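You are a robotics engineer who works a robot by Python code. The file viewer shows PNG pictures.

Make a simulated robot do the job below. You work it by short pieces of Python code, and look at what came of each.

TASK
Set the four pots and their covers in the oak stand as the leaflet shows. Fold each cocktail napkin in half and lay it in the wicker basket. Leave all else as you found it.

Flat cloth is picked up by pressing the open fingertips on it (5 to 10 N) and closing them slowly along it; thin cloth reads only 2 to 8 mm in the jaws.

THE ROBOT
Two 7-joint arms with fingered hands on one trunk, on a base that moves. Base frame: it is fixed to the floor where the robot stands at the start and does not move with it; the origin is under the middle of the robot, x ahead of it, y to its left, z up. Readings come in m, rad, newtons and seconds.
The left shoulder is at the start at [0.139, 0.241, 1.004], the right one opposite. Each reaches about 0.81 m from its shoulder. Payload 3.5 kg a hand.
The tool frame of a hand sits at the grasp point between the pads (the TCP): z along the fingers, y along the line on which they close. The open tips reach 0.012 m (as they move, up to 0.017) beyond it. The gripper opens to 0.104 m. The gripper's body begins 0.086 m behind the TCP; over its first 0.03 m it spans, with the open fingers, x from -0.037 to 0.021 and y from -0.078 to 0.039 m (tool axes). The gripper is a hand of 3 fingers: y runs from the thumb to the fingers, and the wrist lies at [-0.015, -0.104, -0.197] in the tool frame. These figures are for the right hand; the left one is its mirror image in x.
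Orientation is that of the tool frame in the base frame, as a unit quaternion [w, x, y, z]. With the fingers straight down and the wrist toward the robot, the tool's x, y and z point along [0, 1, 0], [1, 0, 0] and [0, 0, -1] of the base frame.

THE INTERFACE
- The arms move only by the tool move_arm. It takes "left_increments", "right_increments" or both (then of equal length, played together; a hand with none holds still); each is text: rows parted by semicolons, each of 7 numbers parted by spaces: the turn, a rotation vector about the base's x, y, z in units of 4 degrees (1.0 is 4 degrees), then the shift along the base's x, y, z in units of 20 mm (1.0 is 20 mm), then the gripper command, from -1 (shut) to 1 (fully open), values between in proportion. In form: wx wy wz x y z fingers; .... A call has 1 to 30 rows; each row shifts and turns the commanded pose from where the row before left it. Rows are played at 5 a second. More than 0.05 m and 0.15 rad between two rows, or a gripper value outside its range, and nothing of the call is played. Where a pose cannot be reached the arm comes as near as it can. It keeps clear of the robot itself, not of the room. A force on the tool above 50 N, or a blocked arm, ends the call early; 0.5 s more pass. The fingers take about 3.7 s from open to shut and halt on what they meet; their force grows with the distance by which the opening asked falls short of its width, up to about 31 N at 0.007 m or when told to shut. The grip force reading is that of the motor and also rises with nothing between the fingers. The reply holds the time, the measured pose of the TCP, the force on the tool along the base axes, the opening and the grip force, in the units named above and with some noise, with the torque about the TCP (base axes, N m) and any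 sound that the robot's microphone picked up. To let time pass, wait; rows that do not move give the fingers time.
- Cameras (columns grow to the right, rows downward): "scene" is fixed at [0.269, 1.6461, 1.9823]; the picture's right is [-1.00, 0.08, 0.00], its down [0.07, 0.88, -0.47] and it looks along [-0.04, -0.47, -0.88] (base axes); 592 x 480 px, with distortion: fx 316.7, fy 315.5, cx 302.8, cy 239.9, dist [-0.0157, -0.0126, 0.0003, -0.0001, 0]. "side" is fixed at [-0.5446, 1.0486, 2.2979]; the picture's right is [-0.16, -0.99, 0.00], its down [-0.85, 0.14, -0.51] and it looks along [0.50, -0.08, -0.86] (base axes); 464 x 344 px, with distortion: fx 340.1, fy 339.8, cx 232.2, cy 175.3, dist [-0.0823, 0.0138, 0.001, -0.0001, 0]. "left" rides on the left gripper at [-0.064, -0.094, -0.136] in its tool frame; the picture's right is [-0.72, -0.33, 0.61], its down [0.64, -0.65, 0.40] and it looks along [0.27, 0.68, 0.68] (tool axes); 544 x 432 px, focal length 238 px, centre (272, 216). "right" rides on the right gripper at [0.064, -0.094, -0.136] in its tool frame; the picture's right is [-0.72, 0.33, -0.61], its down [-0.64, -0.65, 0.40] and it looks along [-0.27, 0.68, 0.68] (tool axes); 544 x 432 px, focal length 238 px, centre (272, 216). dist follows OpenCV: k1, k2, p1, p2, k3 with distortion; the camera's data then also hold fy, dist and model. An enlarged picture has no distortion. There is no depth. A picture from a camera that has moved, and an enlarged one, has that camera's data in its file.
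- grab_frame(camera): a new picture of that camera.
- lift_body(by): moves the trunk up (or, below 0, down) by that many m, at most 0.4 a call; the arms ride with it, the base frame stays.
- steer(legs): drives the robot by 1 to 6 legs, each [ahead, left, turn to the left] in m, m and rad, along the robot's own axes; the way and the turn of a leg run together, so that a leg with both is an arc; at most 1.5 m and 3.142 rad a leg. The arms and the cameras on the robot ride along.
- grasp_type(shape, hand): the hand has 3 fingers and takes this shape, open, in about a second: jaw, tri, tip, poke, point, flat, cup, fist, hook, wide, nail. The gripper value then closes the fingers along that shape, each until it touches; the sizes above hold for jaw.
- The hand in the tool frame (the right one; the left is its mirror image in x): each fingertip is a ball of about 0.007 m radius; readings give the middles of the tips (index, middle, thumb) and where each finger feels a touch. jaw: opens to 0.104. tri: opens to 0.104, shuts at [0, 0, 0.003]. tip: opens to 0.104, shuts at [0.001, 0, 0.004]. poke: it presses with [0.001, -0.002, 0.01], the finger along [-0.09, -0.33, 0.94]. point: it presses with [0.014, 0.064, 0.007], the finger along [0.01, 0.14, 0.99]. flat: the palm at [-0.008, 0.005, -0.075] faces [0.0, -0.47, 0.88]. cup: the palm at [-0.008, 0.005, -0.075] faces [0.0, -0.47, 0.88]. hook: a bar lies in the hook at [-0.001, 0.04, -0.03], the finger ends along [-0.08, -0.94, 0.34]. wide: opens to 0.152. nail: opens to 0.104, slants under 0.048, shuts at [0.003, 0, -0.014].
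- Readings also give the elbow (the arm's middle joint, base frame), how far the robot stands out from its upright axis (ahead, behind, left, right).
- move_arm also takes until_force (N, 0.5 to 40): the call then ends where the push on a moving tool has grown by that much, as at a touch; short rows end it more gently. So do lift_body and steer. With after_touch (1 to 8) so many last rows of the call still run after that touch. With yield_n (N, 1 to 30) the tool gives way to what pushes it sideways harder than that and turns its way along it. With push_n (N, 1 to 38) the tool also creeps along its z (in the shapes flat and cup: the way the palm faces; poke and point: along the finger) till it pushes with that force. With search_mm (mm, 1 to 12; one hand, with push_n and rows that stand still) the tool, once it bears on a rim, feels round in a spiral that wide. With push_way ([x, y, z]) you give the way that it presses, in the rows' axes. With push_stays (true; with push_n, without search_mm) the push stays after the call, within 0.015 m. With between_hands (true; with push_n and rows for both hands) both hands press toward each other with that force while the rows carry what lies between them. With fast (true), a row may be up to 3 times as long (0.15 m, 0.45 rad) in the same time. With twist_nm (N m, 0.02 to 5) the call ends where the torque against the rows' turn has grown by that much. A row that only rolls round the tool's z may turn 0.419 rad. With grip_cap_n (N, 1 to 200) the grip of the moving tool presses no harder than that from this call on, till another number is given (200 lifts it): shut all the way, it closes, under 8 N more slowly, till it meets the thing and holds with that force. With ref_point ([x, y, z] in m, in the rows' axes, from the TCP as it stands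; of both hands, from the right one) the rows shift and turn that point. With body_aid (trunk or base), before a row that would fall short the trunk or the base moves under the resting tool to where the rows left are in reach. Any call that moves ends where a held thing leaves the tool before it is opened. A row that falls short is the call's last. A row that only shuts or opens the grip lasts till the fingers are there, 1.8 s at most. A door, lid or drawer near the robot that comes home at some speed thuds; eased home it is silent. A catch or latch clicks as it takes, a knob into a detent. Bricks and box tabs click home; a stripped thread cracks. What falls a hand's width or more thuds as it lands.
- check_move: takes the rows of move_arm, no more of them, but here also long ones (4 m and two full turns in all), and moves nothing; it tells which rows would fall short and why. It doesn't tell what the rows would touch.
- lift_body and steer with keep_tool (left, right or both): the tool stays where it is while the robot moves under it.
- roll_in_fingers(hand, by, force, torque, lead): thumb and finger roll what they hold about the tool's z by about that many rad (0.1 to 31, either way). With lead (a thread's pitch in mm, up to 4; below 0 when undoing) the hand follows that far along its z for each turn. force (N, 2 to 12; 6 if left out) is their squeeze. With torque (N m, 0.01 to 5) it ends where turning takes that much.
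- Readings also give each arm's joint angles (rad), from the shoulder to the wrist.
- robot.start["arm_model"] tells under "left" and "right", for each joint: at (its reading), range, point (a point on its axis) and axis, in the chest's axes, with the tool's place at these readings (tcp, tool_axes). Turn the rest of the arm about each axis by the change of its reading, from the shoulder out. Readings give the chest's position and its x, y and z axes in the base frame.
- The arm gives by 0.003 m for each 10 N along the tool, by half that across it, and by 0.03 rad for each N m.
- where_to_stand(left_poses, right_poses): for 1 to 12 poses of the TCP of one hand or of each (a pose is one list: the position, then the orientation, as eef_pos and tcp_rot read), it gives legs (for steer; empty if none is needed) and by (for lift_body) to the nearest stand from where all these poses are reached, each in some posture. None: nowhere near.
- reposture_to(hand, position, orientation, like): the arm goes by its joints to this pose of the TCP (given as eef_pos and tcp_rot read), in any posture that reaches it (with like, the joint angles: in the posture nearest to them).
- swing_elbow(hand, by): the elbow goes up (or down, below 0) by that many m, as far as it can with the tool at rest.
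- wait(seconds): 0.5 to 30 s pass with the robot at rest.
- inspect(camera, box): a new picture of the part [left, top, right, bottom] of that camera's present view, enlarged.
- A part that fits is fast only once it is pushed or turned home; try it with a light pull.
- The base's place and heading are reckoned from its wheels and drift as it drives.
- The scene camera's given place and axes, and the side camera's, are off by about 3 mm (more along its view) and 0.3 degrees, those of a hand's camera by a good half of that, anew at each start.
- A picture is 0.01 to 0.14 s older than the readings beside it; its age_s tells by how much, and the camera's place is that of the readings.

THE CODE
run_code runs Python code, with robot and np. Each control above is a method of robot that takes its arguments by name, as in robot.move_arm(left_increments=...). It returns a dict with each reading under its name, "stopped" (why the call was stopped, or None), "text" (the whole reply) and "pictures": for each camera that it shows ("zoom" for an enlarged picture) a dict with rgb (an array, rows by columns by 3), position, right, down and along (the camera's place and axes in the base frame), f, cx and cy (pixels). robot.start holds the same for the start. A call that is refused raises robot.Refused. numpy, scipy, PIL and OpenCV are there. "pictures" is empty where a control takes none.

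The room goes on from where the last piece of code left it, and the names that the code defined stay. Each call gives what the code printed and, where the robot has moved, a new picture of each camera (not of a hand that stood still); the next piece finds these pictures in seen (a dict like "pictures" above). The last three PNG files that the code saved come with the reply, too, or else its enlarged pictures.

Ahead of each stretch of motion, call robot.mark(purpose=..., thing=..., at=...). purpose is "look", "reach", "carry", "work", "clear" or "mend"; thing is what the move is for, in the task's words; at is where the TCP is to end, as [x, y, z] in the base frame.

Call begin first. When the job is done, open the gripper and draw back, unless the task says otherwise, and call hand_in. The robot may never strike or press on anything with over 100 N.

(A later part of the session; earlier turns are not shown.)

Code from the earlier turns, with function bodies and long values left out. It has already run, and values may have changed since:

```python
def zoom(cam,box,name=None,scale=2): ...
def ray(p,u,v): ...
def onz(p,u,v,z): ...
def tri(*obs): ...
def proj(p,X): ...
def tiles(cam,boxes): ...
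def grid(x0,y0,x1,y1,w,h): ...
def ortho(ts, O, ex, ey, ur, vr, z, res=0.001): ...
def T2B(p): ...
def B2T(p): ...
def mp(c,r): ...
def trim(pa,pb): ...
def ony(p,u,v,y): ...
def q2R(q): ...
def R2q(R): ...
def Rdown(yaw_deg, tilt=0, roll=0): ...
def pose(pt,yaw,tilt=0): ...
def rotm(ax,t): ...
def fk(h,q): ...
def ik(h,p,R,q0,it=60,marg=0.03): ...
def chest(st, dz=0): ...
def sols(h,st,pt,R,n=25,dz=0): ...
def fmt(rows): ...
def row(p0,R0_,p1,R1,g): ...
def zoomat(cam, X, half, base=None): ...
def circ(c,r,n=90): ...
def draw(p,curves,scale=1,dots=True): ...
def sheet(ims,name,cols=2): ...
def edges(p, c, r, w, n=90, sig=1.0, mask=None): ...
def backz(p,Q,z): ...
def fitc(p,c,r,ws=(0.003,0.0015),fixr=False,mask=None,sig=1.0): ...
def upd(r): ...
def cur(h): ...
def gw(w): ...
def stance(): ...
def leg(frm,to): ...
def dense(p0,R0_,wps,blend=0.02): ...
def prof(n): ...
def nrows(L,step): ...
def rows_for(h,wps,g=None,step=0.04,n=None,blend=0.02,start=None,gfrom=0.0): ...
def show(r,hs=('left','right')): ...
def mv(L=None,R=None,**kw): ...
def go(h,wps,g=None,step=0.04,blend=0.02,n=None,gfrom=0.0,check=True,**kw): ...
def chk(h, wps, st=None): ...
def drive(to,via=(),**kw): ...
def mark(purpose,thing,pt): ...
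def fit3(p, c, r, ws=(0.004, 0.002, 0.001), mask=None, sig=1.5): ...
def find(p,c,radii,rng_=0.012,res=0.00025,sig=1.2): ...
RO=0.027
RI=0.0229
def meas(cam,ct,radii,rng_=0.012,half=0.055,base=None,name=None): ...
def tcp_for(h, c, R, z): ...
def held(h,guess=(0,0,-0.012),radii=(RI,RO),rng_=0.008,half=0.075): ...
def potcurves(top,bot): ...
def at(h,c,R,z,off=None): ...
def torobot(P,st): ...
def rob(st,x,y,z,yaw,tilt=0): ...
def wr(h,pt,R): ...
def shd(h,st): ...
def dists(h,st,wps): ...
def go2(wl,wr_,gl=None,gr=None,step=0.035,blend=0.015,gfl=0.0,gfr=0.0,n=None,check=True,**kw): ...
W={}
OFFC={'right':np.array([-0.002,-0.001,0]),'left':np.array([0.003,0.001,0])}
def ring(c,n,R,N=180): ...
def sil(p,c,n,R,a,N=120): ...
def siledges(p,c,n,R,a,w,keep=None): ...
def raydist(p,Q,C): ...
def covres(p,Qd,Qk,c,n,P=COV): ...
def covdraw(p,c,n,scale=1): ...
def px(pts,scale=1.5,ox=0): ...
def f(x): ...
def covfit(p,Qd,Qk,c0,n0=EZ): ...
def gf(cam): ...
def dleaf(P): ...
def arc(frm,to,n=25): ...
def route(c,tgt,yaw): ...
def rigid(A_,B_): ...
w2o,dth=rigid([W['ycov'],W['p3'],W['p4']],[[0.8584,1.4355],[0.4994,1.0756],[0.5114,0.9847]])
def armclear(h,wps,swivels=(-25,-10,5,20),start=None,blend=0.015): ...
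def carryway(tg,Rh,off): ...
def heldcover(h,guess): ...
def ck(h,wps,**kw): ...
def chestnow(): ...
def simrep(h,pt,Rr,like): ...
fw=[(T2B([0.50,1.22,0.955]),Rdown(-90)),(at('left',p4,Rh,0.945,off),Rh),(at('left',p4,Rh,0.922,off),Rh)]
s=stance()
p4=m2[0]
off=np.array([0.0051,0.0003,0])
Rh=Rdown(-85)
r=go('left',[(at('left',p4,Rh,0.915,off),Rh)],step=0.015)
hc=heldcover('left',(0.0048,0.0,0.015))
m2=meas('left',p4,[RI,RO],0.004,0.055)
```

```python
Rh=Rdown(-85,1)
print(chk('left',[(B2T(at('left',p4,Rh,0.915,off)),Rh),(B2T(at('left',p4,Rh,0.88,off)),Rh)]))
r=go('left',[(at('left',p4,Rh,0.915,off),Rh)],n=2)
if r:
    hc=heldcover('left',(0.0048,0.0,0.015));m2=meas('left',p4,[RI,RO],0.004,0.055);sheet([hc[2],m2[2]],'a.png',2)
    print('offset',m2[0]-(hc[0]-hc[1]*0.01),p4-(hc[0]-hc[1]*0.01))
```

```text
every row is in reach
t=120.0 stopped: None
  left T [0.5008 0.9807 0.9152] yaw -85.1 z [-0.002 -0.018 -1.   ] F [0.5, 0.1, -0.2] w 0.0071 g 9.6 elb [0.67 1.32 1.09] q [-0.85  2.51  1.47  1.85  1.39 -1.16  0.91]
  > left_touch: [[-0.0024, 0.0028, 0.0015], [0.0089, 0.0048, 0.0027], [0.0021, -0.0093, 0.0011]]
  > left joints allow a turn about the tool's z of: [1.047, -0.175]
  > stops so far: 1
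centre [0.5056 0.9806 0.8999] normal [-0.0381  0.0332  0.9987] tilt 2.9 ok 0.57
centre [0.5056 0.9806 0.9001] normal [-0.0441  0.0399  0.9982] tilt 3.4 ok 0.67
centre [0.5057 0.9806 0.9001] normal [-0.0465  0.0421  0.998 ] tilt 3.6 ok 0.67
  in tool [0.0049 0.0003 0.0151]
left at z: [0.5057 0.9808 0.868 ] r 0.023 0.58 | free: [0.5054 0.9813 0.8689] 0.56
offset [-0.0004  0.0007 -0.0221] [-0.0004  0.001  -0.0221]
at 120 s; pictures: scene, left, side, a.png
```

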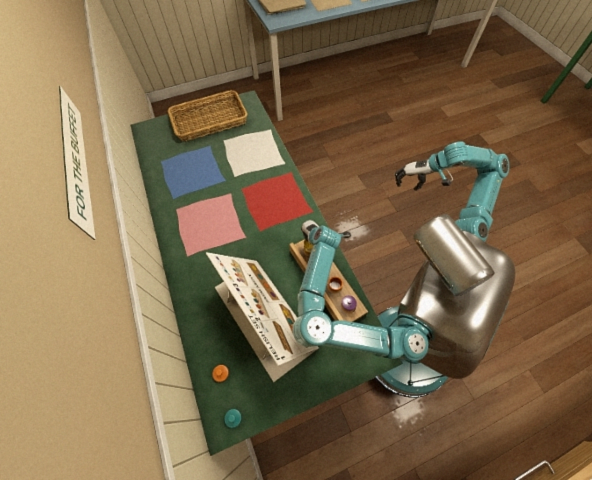

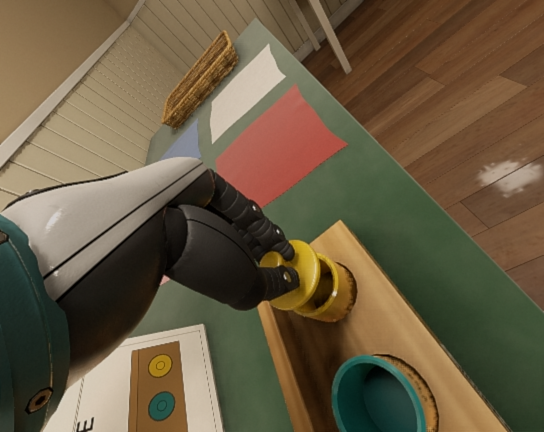

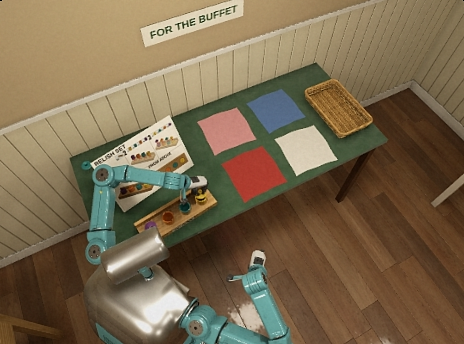

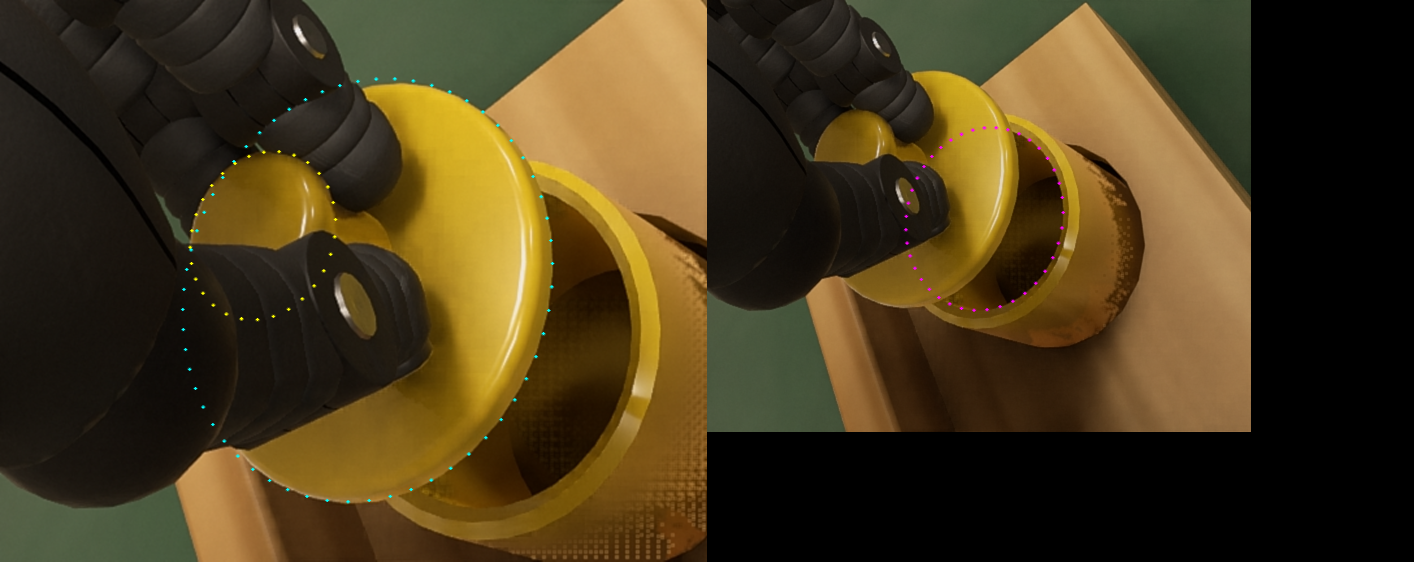

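```python
p,R=cur('left');d=T2B([-0.0002,0.0006,0])
r=go('left',[(p+d+[0,0,-0.008],R),(p+d+[0,0,-0.036],R)],step=0.005,blend=0.003,until_force=4)
p,R=cur('left')
zl=zoomat('left',p+R@np.array([0.004,0,0.02]),0.04,gf('left'))
c=T2B(W['p4']+[0,0,0.005]);zs=zoomat('scene',c,0.05);zd=zoomat('side',c,0.05);zr=zoomat('right',T2B([p4[0],p4[1],0.865]),0.04,gf('right'))
sheet([zs['rgb'],zd['rgb'],zl['rgb'],zr['rgb']],'a.png',2)
```

```text
t=122.5 stopped: stopped in row 10 (left hand): the force on the tool changed by as much as was asked; the commanded pose now lies on the row's line, as far along as the tool got
  left T [0.5004 0.9815 0.8854] yaw -85.0 z [-0.002 -0.02  -1.   ] F [0.1, 0.4, 1.2] w 0.0078 g 9.6 elb [0.67 1.32 1.08] q [-0.88  2.5   1.42  1.88  1.32 -1.11  0.96]
  > left_touch: [[-0.0031, 0.0026, 0.002], [0.0097, 0.0049, 0.0034], [0.0022, -0.0102, 0.0002]]
  > left joints allow a turn about the tool's z of: [1.047, -0.175]
  > stops so far: 1
  > stopped in row 10 (left hand): the force on the tool changed by as much as was asked; the commanded pose now lies on the row's line, as far along as the tool got
at 123 s; pictures: scene, left, side, a.png
```

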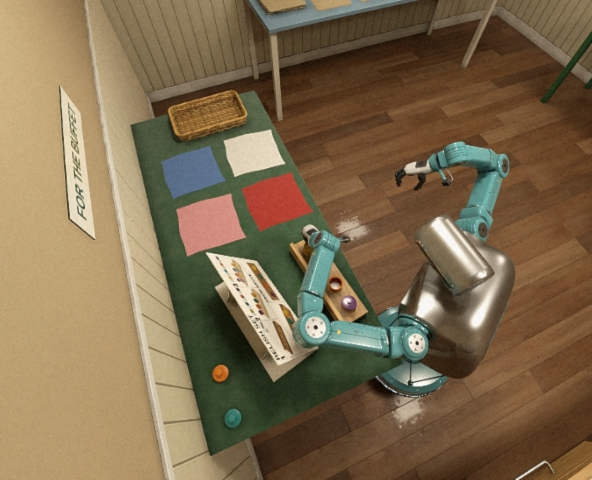

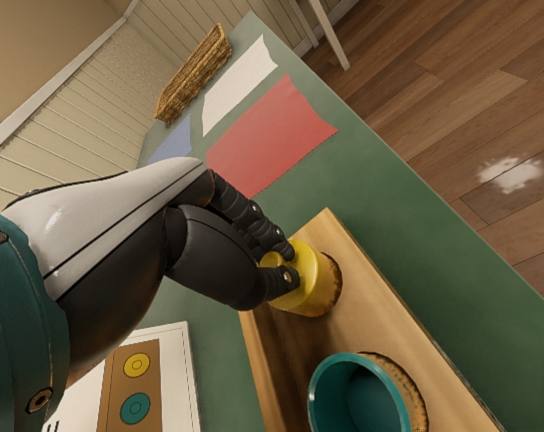

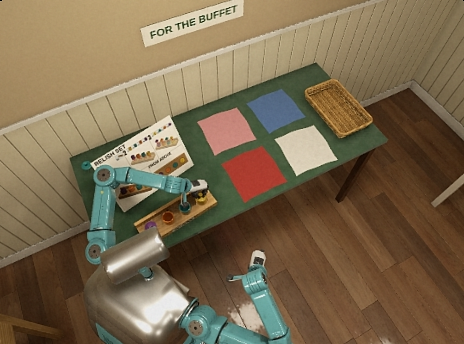

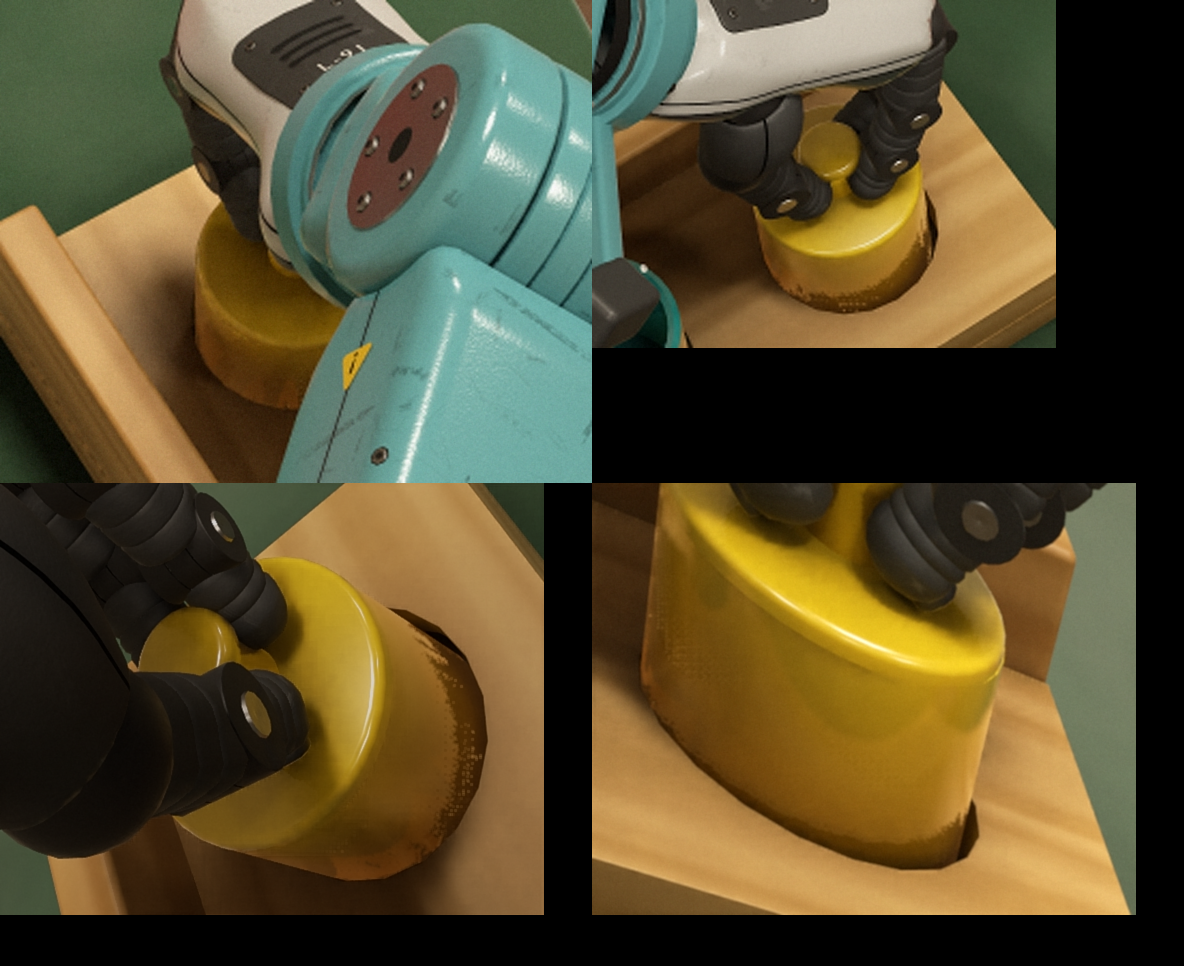

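```python
p,R=cur('left')
mark('clear','yellow cover',B2T(p)+[0,0.03,0.06])
r=mv(L=[[0,0,0,0,0,0,gw(0.034)]])
r=go('left',[(p+[0,0,0.035],R),(p+T2B([0,0.03,0.065]),Rdown(-86))],g=gw(0.042),gfrom=0.4,step=0.025,blend=0.008)
tc=w2o(W['tcov'])+[0,-0.002,0]
mark('reach','teal cover',[tc[0],tc[1],0.827])
s=stance();r=drive((s[0]+0.008,s[1]+0.076,s[2]-1))
OP={}
for n in('p2','p3'):
    try: OP[n]=meas('left',w2o(W[n]),[RI,RO],0.012,0.05)[0]
    except Exception as e: print(n,e)
Rg=Rdown(-55)
back=[(T2B([0.51,1.22,0.95]),Rdown(-92)),(T2B([0.61,1.375,0.95]),Rdown(-108)),(T2B([0.75,1.475,0.935]),Rdown(-80))]
way=back+[(at('left',tc,Rg,0.88,OFFC['left'])+T2B([-0.02,0.02,0]),Rg),(at('left',tc,Rg,0.853,OFFC['left']),Rg)]
print(tc,ck('left',way,step=0.035,blend=0.012),armclear('left',way,swivels=(-10,5,20)),dists('left',stance(),[(B2T(a_),b) for a_,b in way]))
```

```text
t=124.0 stopped: None
  left T [0.5003 0.9814 0.8852] yaw -85.1 z [-0.002 -0.018 -1.   ] F [0.4, 0.2, 0.5] w 0.034 g 0.2 elb [0.67 1.32 1.08] q [-0.88  2.5   1.42  1.88  1.32 -1.11  0.96]
  > left joints allow a turn about the tool's z of: [1.047, -0.175]
  > stops so far: 1
t=125.4 stopped: None
  left T [0.5006 1.0118 0.9501] yaw -85.8 z [ 0.001  0.004 -1.   ] F [0.8, -0.3, 0.2] w 0.0405 g 0.0 elb [0.67 1.34 1.11] q [-0.76  2.46  1.5   1.9   1.5  -1.23  0.87]
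  > left joints allow a turn about the tool's z of: [1.222, -0.349]
  > stops so far: 1
t=126.7 stopped: None
  left T [0.5003 1.0825 0.9505] yaw -86.9 z [ 0.001  0.004 -1.   ] F [0.3, 0.1, 0.4] w 0.0405 g 0.0 elb [0.68 1.41 1.11] q [-0.76  2.46  1.5   1.9   1.5  -1.23  0.88]
  right T [0.0709 1.0407 0.9901] yaw -48.0 z [ 0.003  0.005 -1.   ] F [-0.1, -0.1, -0.9] w 0.0476 g 0.0 elb [-0.25  1.14  1.04] q [ 2.55  1.47 -1.4   2.34  1.8  -1.57  0.68]
  > stops so far: 1
stance [  0.1481   1.5484 -63.2004] [-0.3588, 1.5135, -0.774] [-0.2704, 1.4295, 1.0071] [0.64, 0.24, 0.47, 0.6]
left at z: [0.4891 1.1602 0.868 ] r 0.0229 0.99 | free: [0.489  1.1603 0.8684] 0.99
left at z: [0.4962 1.071  0.868 ] r 0.0229 1.0 | free: [0.4963 1.0709 0.8678] 1.0
[0.9995 1.4116 0.811 ] every row is in reach {-10: (0.033, 'elbow', [0.5, 1.1, 0.95]), 5: (0.051, 'knuckle', [0.71, 1.45, 0.94]), 20: (0.051, 'knuckle', [0.71, 1.45, 0.94])} [0.274, 0.28, 0.349, 0.51, 0.527]
at 127 s; pictures: scene, right, left, side, 381_zoom.png, 383_zoom.png
```

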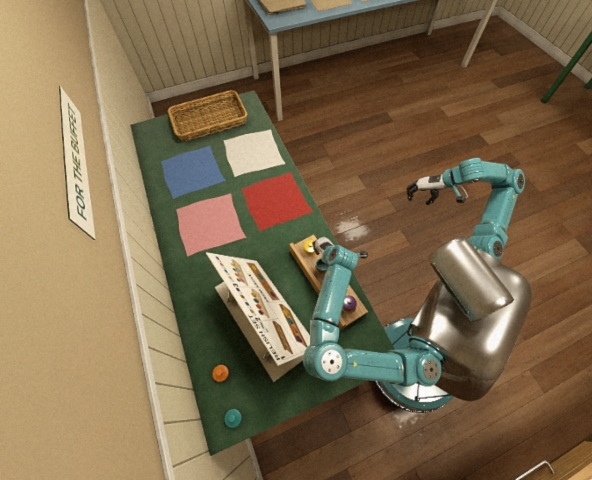

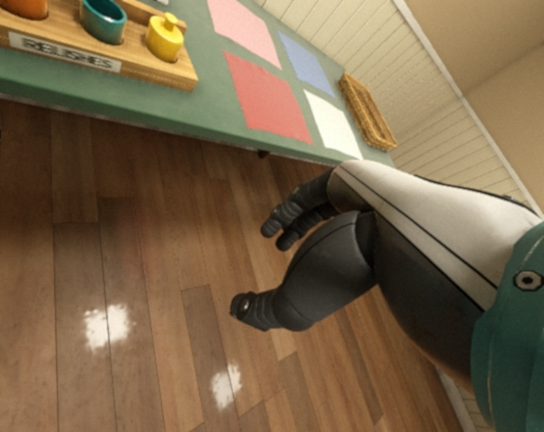

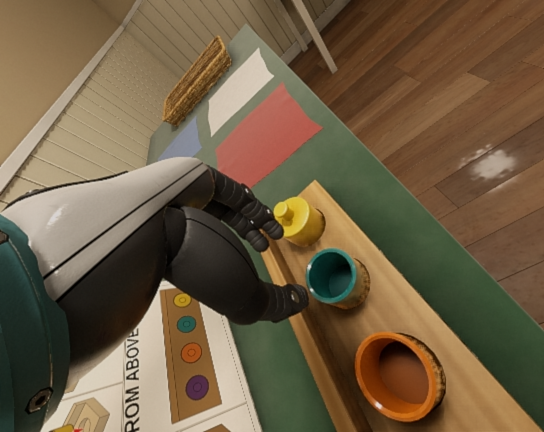

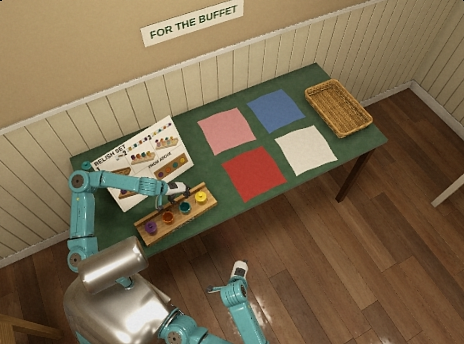

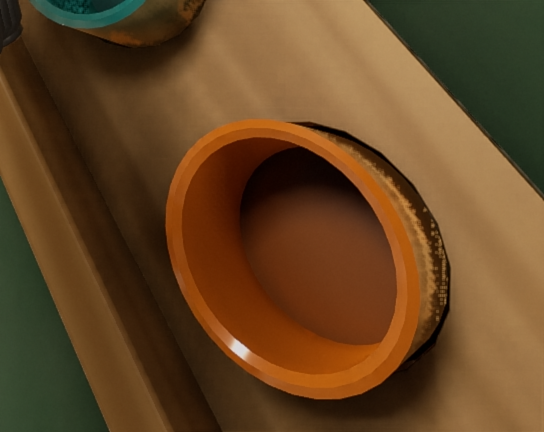

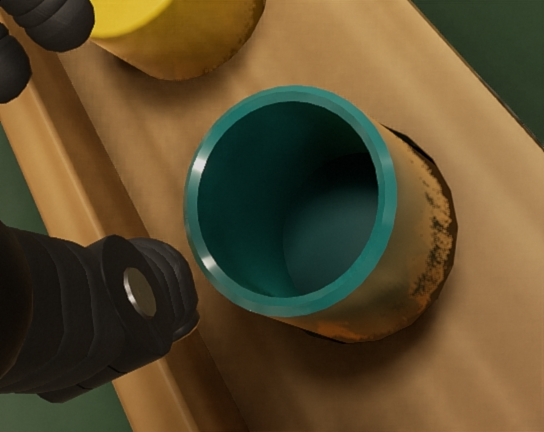

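```python
r=go('left',way,step=0.035,blend=0.012)
m=meas('left',tc,[0.027],0.012,0.05);sheet([m[2]],'a.png',1)
```

```text
t=132.2 stopped: None
  left T [0.9963 1.4099 0.8532] yaw -55.1 z [-0.004 -0.001 -1.   ] F [0.2, -0.5, 0.9] w 0.0408 g 0.1 elb [0.71 1.64 1.01] q [-0.7   1.57  1.24  1.1   1.71 -1.13 -0.36]
  > left joints allow a turn about the tool's z of: [0.524, -2.269]
  > stops so far: 1
left at z: [0.9976 1.4086 0.811 ] r 0.0269 0.62 | free: [0.9977 1.4085 0.8107] 0.57
at 132 s; pictures: scene, left, side, a.png
```

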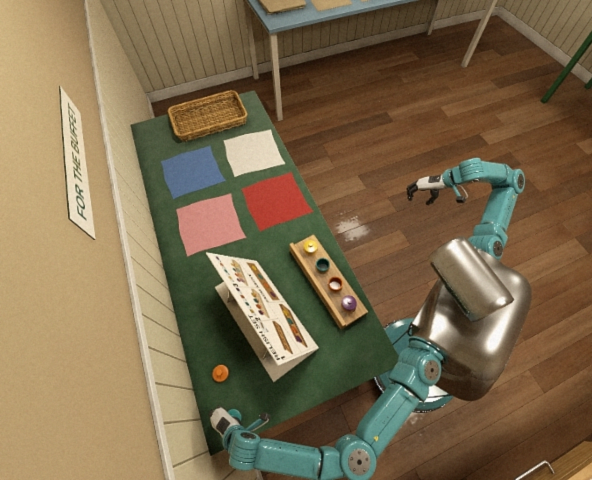

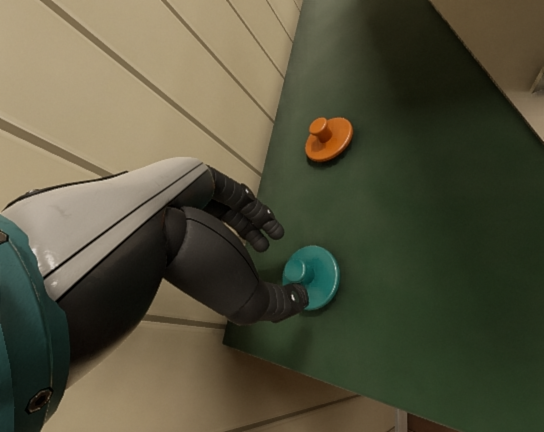

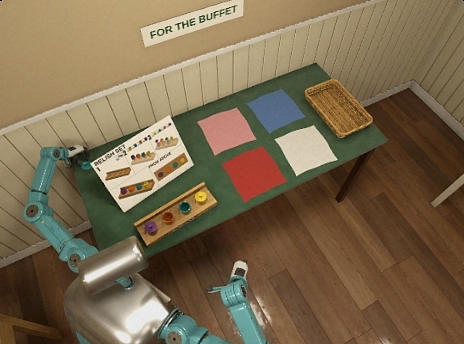

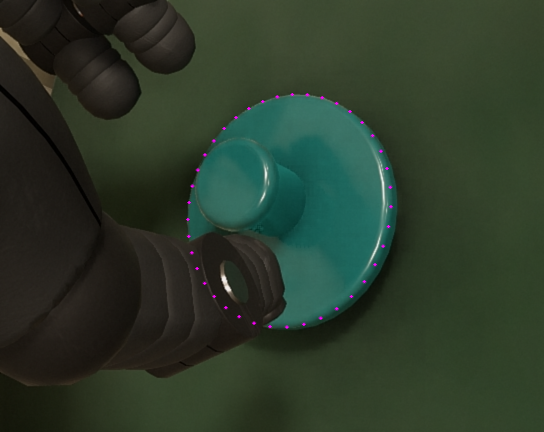

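```python
oc=meas('left',w2o(W['ocov'])+[-0.002,-0.004,0],[0.027],0.012,0.05)[0]
pc=m[0];p,R=cur('left');OFFC['left']=np.array([0.0038,0.0,0])
rows=rows_for('left',[(at('left',pc,R,0.8275,OFFC['left']),R)],step=0.012)+[[0,0,0,0,0,0,-1]]*2
r=mv(L=rows,grip_cap_n=10);print(r['left_fingertips'])
assert 0.002<r['left_gripper_width']<0.018 and 'left_touch' in r['text']
p,R=cur('left');p3=OP['p3'];Rh=Rdown(-87);off=np.array([0.005,0.0003,0])
mark('carry','teal cover',[p3[0],p3[1],0.887])
r=go('left',[(p+[0,0,0.04],R)]+back[::-1]+[(at('left',p3,Rh,0.945,off),Rh),(at('left',p3,Rh,0.917,off),Rh)],step=0.035,blend=0.012)
if r:
    hc=heldcover('left',(0.0048,0.0,0.016));m2=meas('left',p3,[RI,RO],0.004,0.055);sheet([hc[2],m2[2]],'a.png',2)
    print('offset',m2[0]-(hc[0]-hc[1]*0.01),p3-(hc[0]-hc[1]*0.01))
```

```text
left at z: [0.9884 1.2603 0.811 ] r 0.0268 0.74 | free: [0.989  1.2592 0.81  ] 0.7
t=135.2 stopped: None
  left T [0.9948 1.4063 0.8273] yaw -55.1 z [-0.002 -0.    -1.   ] F [0.4, -0.5, 0.8] w 0.0054 g 7.3 elb [0.71 1.65 1.  ] q [-0.74  1.56  1.18  1.13  1.74 -1.05 -0.36]
  > left_touch: [[-0.0015, 0.0065, 0.0013], [0.0082, 0.0073, 0.0046], [0.0012, -0.0064, 0.0022]]
  > left joints allow a turn about the tool's z of: [0.524, -2.269]
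  > stops so far: 1
[[-0.0059, 0.0089, 0.0044], [0.0121, 0.0106, 0.005], [-0.0007, -0.0121, 0.0032]]
t=141.0 stopped: None
  left T [0.4907 1.071  0.9166] yaw -87.1 z [ 0.004 -0.001 -1.   ] F [0.5, -0.3, -0.1] w 0.0034 g 7.5 elb [0.68 1.39 1.1 ] q [-0.8   2.49  1.44  1.92  1.42 -1.16  0.94]
  > left_touch: [[-0.0021, 0.0057, 0.0033], [0.0086, 0.0073, 0.0056], [0.0025, -0.008, 0.0025]]
  > left joints allow a turn about the tool's z of: [1.047, -0.175]
  > stops so far: 1
centre [0.4954 1.0687 0.9005] normal [-0.0088  0.0547  0.9985] tilt 3.2 ok 0.42
centre [0.4952 1.0688 0.9005] normal [0.0013 0.0535 0.9986] tilt 3.1 ok 0.57
centre [0.4952 1.0689 0.9004] normal [0.007  0.0464 0.9989] tilt 2.7 ok 0.59
  in tool [0.0043 0.0023 0.0162]
left at z: [0.496  1.0712 0.868 ] r 0.0225 0.66 | free: [0.4975 1.0695 0.8644] 0.61
offset [ 0.0009  0.0028 -0.0224] [ 0.0011  0.0025 -0.0224]
at 141 s; pictures: scene, left, side, a.png
```

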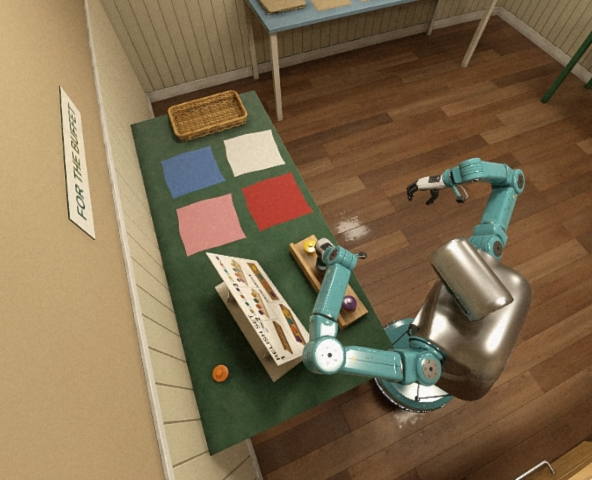

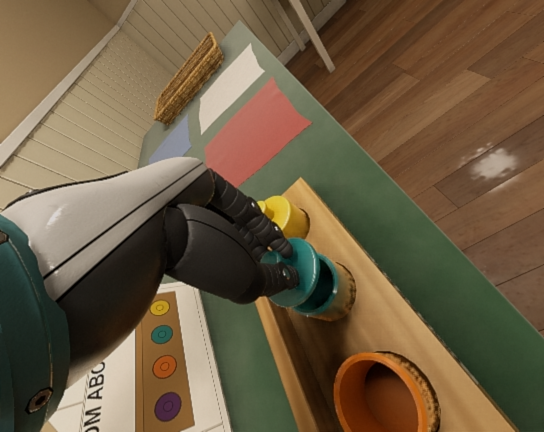

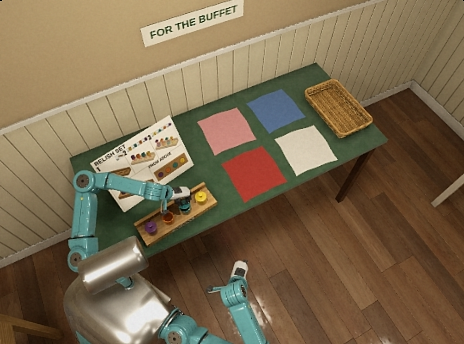

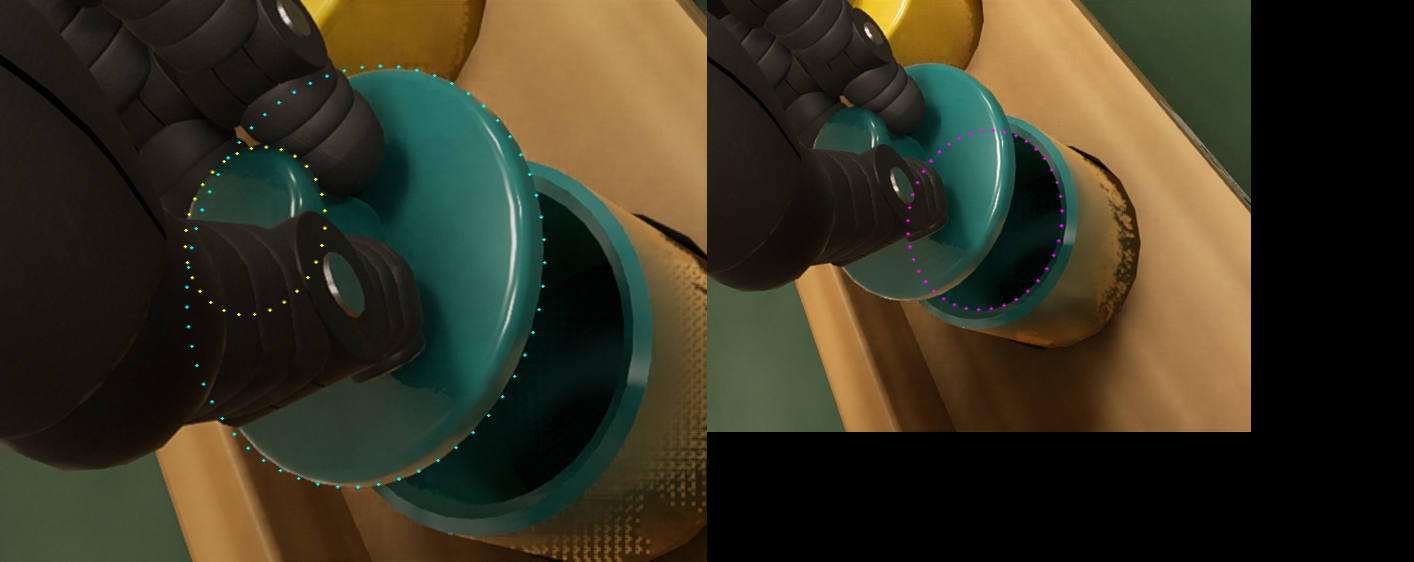

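```python
p,R=cur('left');d=T2B([0.0009,0.0024,0])
r=go('left',[(p+d+[0,0,-0.008],R),(p+d+[0,0,-0.037],R)],step=0.005,blend=0.003,until_force=4)
def lookseat(n,po):
    p,R=cur('left');zl=zoomat('left',p+R@np.array([0.004,0,0.02]),0.04,gf('left'))
    c=T2B(W[n]+[0,0,0.005]);zd=zoomat('side',c,0.05);zr=zoomat('right',T2B([po[0],po[1],0.865]),0.04,gf('right'))
    sheet([zd['rgb'],zl['rgb'],zr['rgb']],'a.png',3)
lookseat('p3',p3)
```

```text
t=143.5 stopped: stopped in row 10 (left hand): the force on the tool changed by as much as was asked; the commanded pose now lies on the row's line, as far along as the tool got
  left T [0.4916 1.0736 0.8861] yaw -87.1 z [ 0.004 -0.001 -1.   ] F [-0.2, -0.1, 1.3] w 0.0041 g 7.9 elb [0.68 1.39 1.09] q [-0.85  2.48  1.41  1.97  1.33 -1.13  0.99]
  > left_touch: [[-0.0022, 0.0052, 0.0021], [0.0071, 0.0068, 0.0052], [0.0006, -0.0081, 0.0009]]
  > left joints allow a turn about the tool's z of: [1.222, -0.349]
  > stops so far: 1
  > stopped in row 10 (left hand): the force on the tool changed by as much as was asked; the commanded pose now lies on the row's line, as far along as the tool got
at 143 s; pictures: scene, left, side, a.png
```

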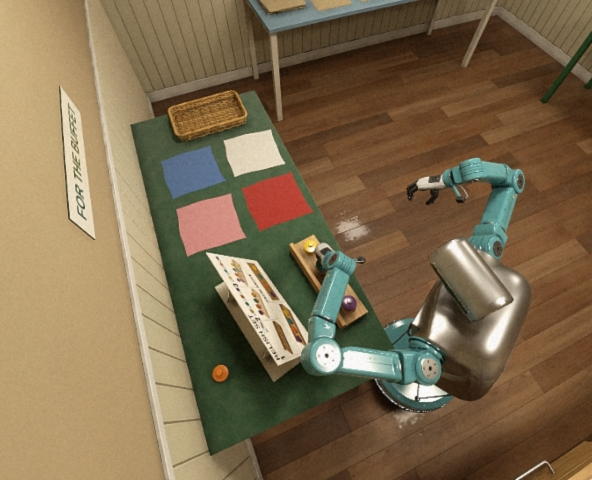

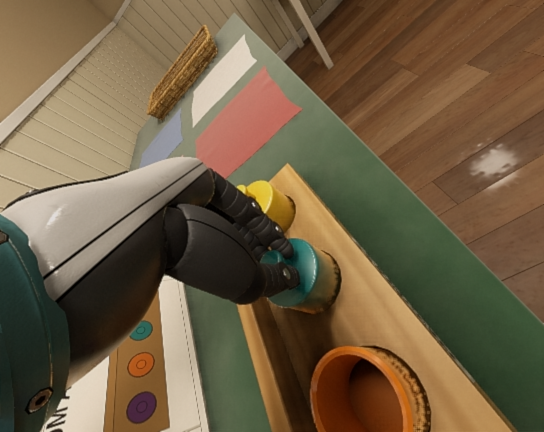

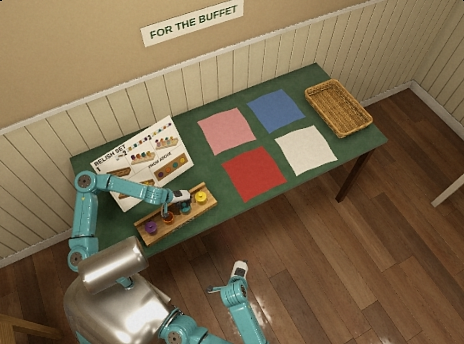

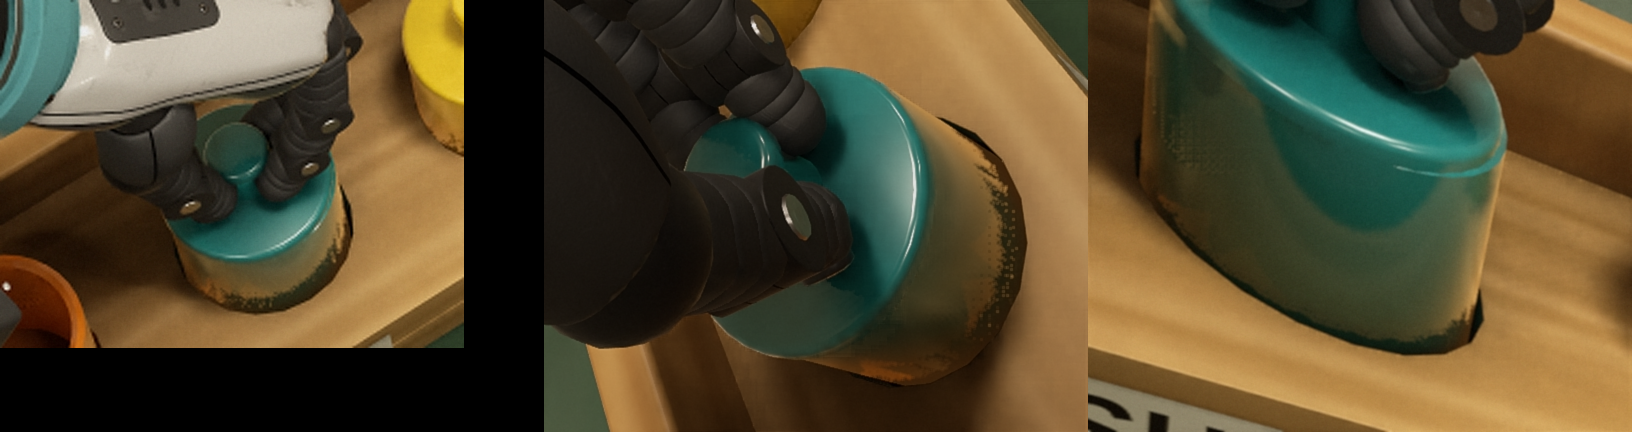

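```python
p,R=cur('left')
for yaw in(-50,-58,-66):
    Rg=Rdown(yaw)
    way=[(p+[0,0,0.06],R)]+back+[(T2B([0.975,1.42,0.875]),Rg),(at('left',oc,Rg,0.853,OFFC['left']),Rg)]
    st0=(T2B([0.75,1.475,0.935]),Rdown(-80))
    print(yaw,len(rows_for('left',way,step=0.042,blend=0.012)),ck('left',way,step=0.042,blend=0.012),armclear('left',way[4:],swivels=(-15,0,15),start=(T2B([0.85,1.45,0.91]),Rdown(-72))),dists('left',stance(),[(B2T(a_),b) for a_,b in way]))
```

```text
-50 26 every row is in reach {-15: (0.053, 'fore', [0.98, 1.27, 0.85]), 0: (0.052, 'fore', [0.98, 1.27, 0.85]), 15: (0.049, 'fore', [0.98, 1.27, 0.85])} [0.389, 0.275, 0.28, 0.349, 0.5, 0.54]
-58 26 every row is in reach {-15: (0.063, 'fore', [0.98, 1.27, 0.85]), 0: (0.061, 'fore', [0.98, 1.27, 0.85]), 15: (0.057, 'fore', [0.98, 1.27, 0.85])} [0.389, 0.275, 0.28, 0.349, 0.512, 0.55]
-66 26 every row is in reach {-15: (0.062, 'fore', [0.98, 1.27, 0.85]), 0: (0.06, 'fore', [0.98, 1.27, 0.85]), 15: (0.057, 'fore', [0.98, 1.27, 0.85])} [0.389, 0.275, 0.28, 0.349, 0.526, 0.561]
at 143 s; pictures: scene, side
```

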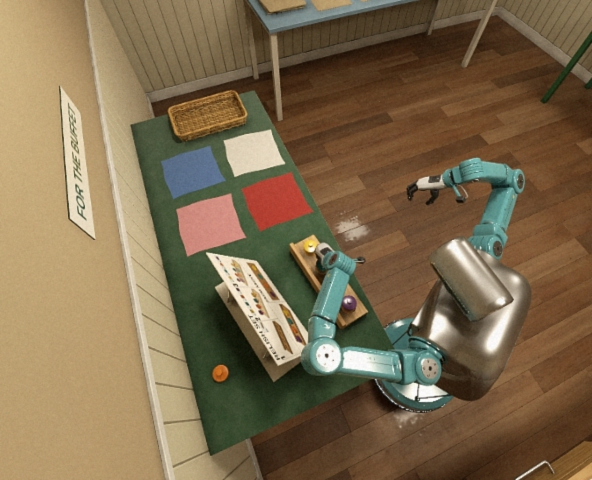

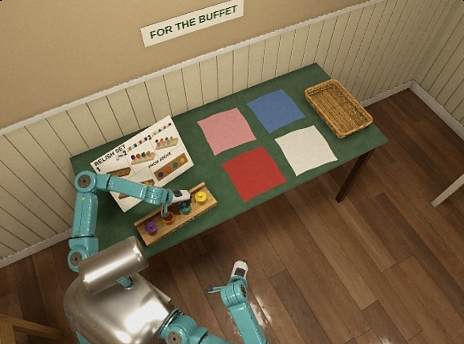

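```python
mark('clear','teal cover',B2T(p)+[0,0,0.06])
r=mv(L=[[0,0,0,0,0,0,gw(0.034)]])
p,R=cur('left');Rg=Rdown(-58)
mark('reach','orange cover',[oc[0],oc[1],0.827])
way=[(p+[0,0,0.062],R)]+back+[(T2B([0.975,1.42,0.875]),Rg),(at('left',oc,Rg,0.853,OFFC['left']),Rg)]
r=go('left',way,g=gw(0.042),gfrom=0.1,step=0.038,blend=0.012)
m=meas('left',oc,[0.027],0.012,0.05);sheet([m[2]],'a.png',1)
```

```text
t=144.9 stopped: None
  left T [0.4916 1.0736 0.8858] yaw -87.1 z [ 0.004 -0.001 -1.   ] F [0.4, -0.1, 0.4] w 0.0354 g 0.0 elb [0.68 1.39 1.09] q [-0.85  2.48  1.41  1.97  1.34 -1.12  0.99]
  > left joints allow a turn about the tool's z of: [1.222, -0.349]
  > stops so far: 1
t=150.9 stopped: None
  left T [0.9851 1.2571 0.8528] yaw -57.9 z [-0.004 -0.002 -1.   ] F [0.5, 0.3, 0.1] w 0.0418 g 0.1 elb [0.73 1.53 1.03] q [-0.93  1.95  1.28  0.9   1.82 -0.99 -0.25]
  > left joints allow a turn about the tool's z of: [0.349, -1.745]
  > stops so far: 1
left at z: [0.9881 1.2613 0.811 ] r 0.0275 0.77 | free: [0.9861 1.262  0.8143] 0.73
at 151 s; pictures: scene, left, side, a.png
```

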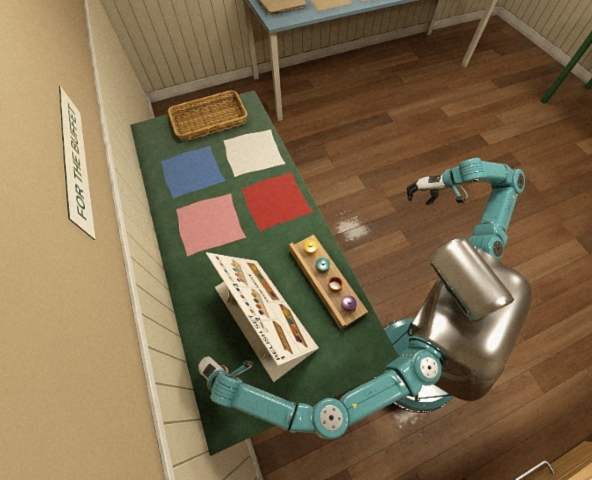

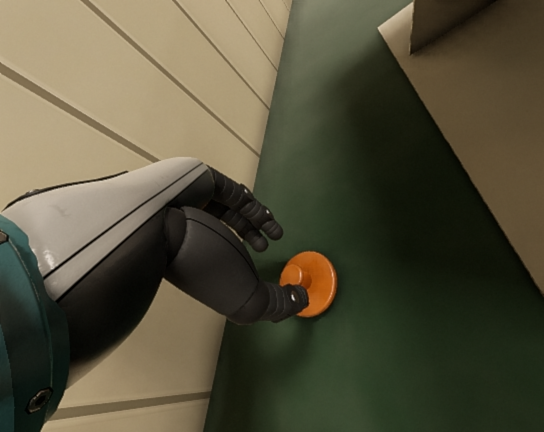

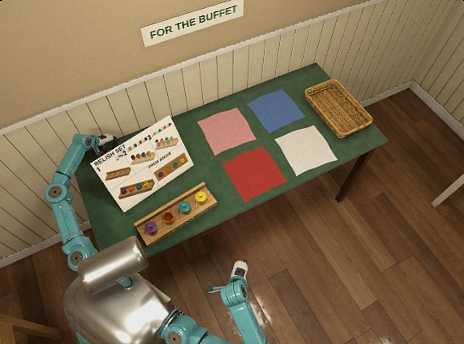

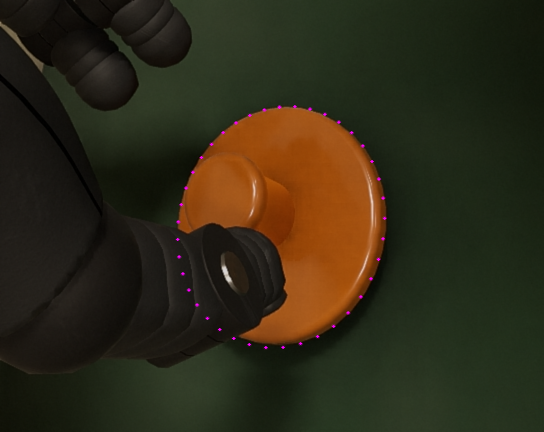

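```python
pc=m[0];p,R=cur('left')
rows=rows_for('left',[(at('left',pc,R,0.8275,OFFC['left']),R)],step=0.012)+[[0,0,0,0,0,0,-1]]*2
r=mv(L=rows,grip_cap_n=10);print(r['left_fingertips'])
assert 0.002<r['left_gripper_width']<0.018 and 'left_touch' in r['text']
p,R=cur('left');p2=OP['p2'];Rh=Rdown(-90);off=np.array([0.0046,0.001,0])
mark('carry','orange cover',[p2[0],p2[1],0.887])
r=go('left',[(p+[0,0,0.03],R),(T2B([0.975,1.42,0.875]),Rg)]+back[:0:-1]+[(T2B([0.515,1.23,0.955]),Rdown(-95)),(at('left',p2,Rh,0.95,off),Rh),(at('left',p2,Rh,0.917,off),Rh)],step=0.036,blend=0.012)
if r:
    hc=heldcover('left',(0.0048,0.0,0.016));m2=meas('left',p2,[RI,RO],0.004,0.055);sheet([hc[2],m2[2]],'a.png',2)
    print('offset',m2[0]-(hc[0]-hc[1]*0.01),p2-(hc[0]-hc[1]*0.01))
```

```text
t=154.3 stopped: None
  left T [0.9853 1.2599 0.8281] yaw -57.9 z [-0.004 -0.004 -1.   ] F [0.4, -0.1, 0.4] w 0.0102 g 7.6 elb [0.73 1.54 1.03] q [-0.9   1.94  1.13  0.93  1.91 -0.9  -0.27]
  > left_touch: [[-0.0023, 0.0078, 0.0012], [0.0085, 0.0079, 0.0018], [0.0013, -0.0083, -0.0002]]
  > left joints allow a turn about the tool's z of: [0.349, -1.745]
  > stops so far: 1
[[-0.0058, 0.0102, 0.0042], [0.0113, 0.0124, 0.0041], [-0.001, -0.0126, 0.0032]]
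t=160.2 stopped: None
  left T [0.4841 1.1606 0.9167] yaw -90.2 z [ 0.006 -0.001 -1.   ] F [0.0, -0.8, -0.1] w 0.0119 g 7.2 elb [0.7  1.46 1.12] q [-0.59  2.29  1.31  2.27  1.48 -1.11  1.03]
  > left_touch: [[-0.0017, 0.0063, 0.0003], [0.0083, 0.0081, 0.0022], [0.0019, -0.0067, -0.0006]]
  > left joints allow a turn about the tool's z of: [1.92, -0.698]
  > stops so far: 1
centre [0.4886 1.158  0.9004] normal [-0.0061 -0.0184  0.9998] tilt 1.1 ok 0.49
centre [0.4887 1.1578 0.9001] normal [-0.0073 -0.0137  0.9999] tilt 0.9 ok 0.54
centre [0.4887 1.1579 0.9001] normal [-0.0077 -0.0142  0.9999] tilt 0.9 ok 0.58
  in tool [0.0044 0.0027 0.0166]
left at z: [0.4889 1.1601 0.868 ] r 0.0229 0.63 | free: [0.4891 1.1599 0.8675] 0.59
offset [ 0.0002  0.0021 -0.0221] [ 0.0003  0.0023 -0.0221]
at 160 s; pictures: scene, left, side, a.png
```

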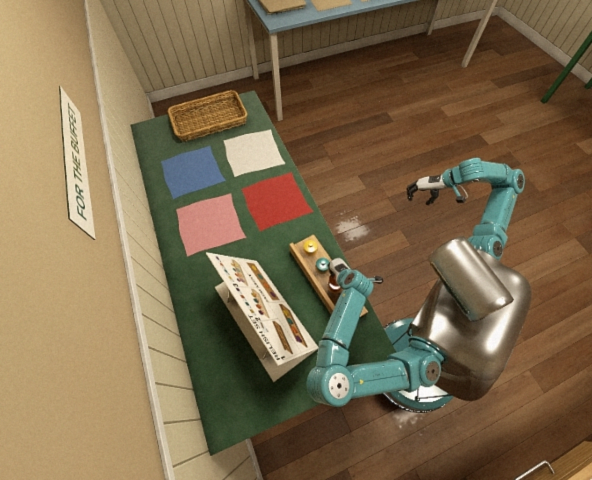

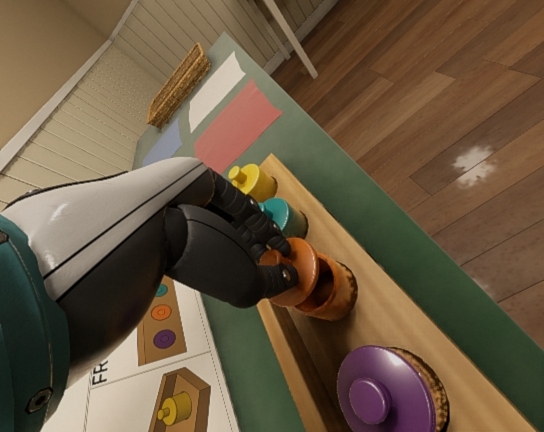

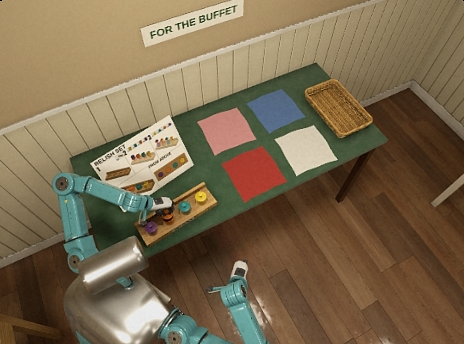

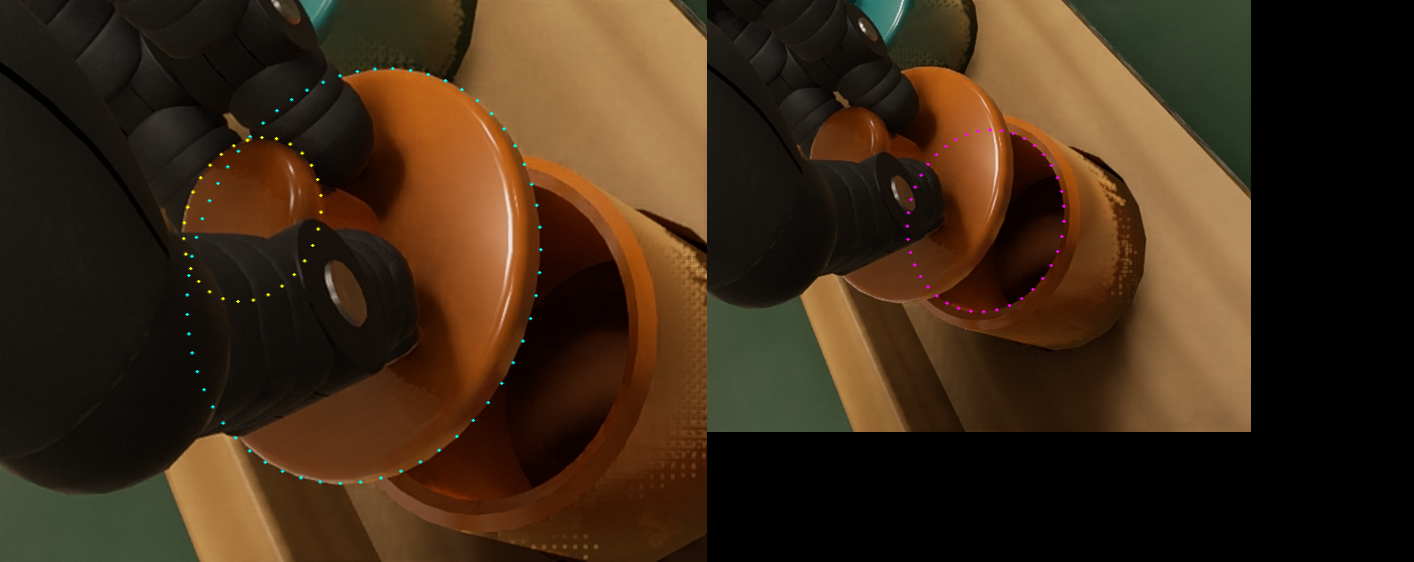

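```python
p,R=cur('left');d=T2B([0.0002,0.0021,0])
r=go('left',[(p+d+[0,0,-0.008],R),(p+d+[0,0,-0.037],R)],step=0.005,blend=0.003,until_force=4)
lookseat('p2',p2)
```

```text
t=162.6 stopped: stopped in row 10 (left hand): the force on the tool changed by as much as was asked; the commanded pose now lies on the row's line, as far along as the tool got
  left T [0.4839 1.1626 0.886 ] yaw -90.2 z [ 0.006 -0.003 -1.   ] F [0.4, -0.3, 1.7] w 0.0099 g 8.4 elb [0.7  1.46 1.11] q [-0.64  2.28  1.25  2.32  1.37 -1.07  1.09]
  > left_touch: [[-0.0017, 0.0061, 0.0037], [0.0096, 0.0079, 0.0029], [0.001, -0.007, -0.0003]]
  > left joints allow a turn about the tool's z of: [1.92, -0.698]
  > stops so far: 1
  > stopped in row 10 (left hand): the force on the tool changed by as much as was asked; the commanded pose now lies on the row's line, as far along as the tool got
at 163 s; pictures: scene, left, side, a.png
```

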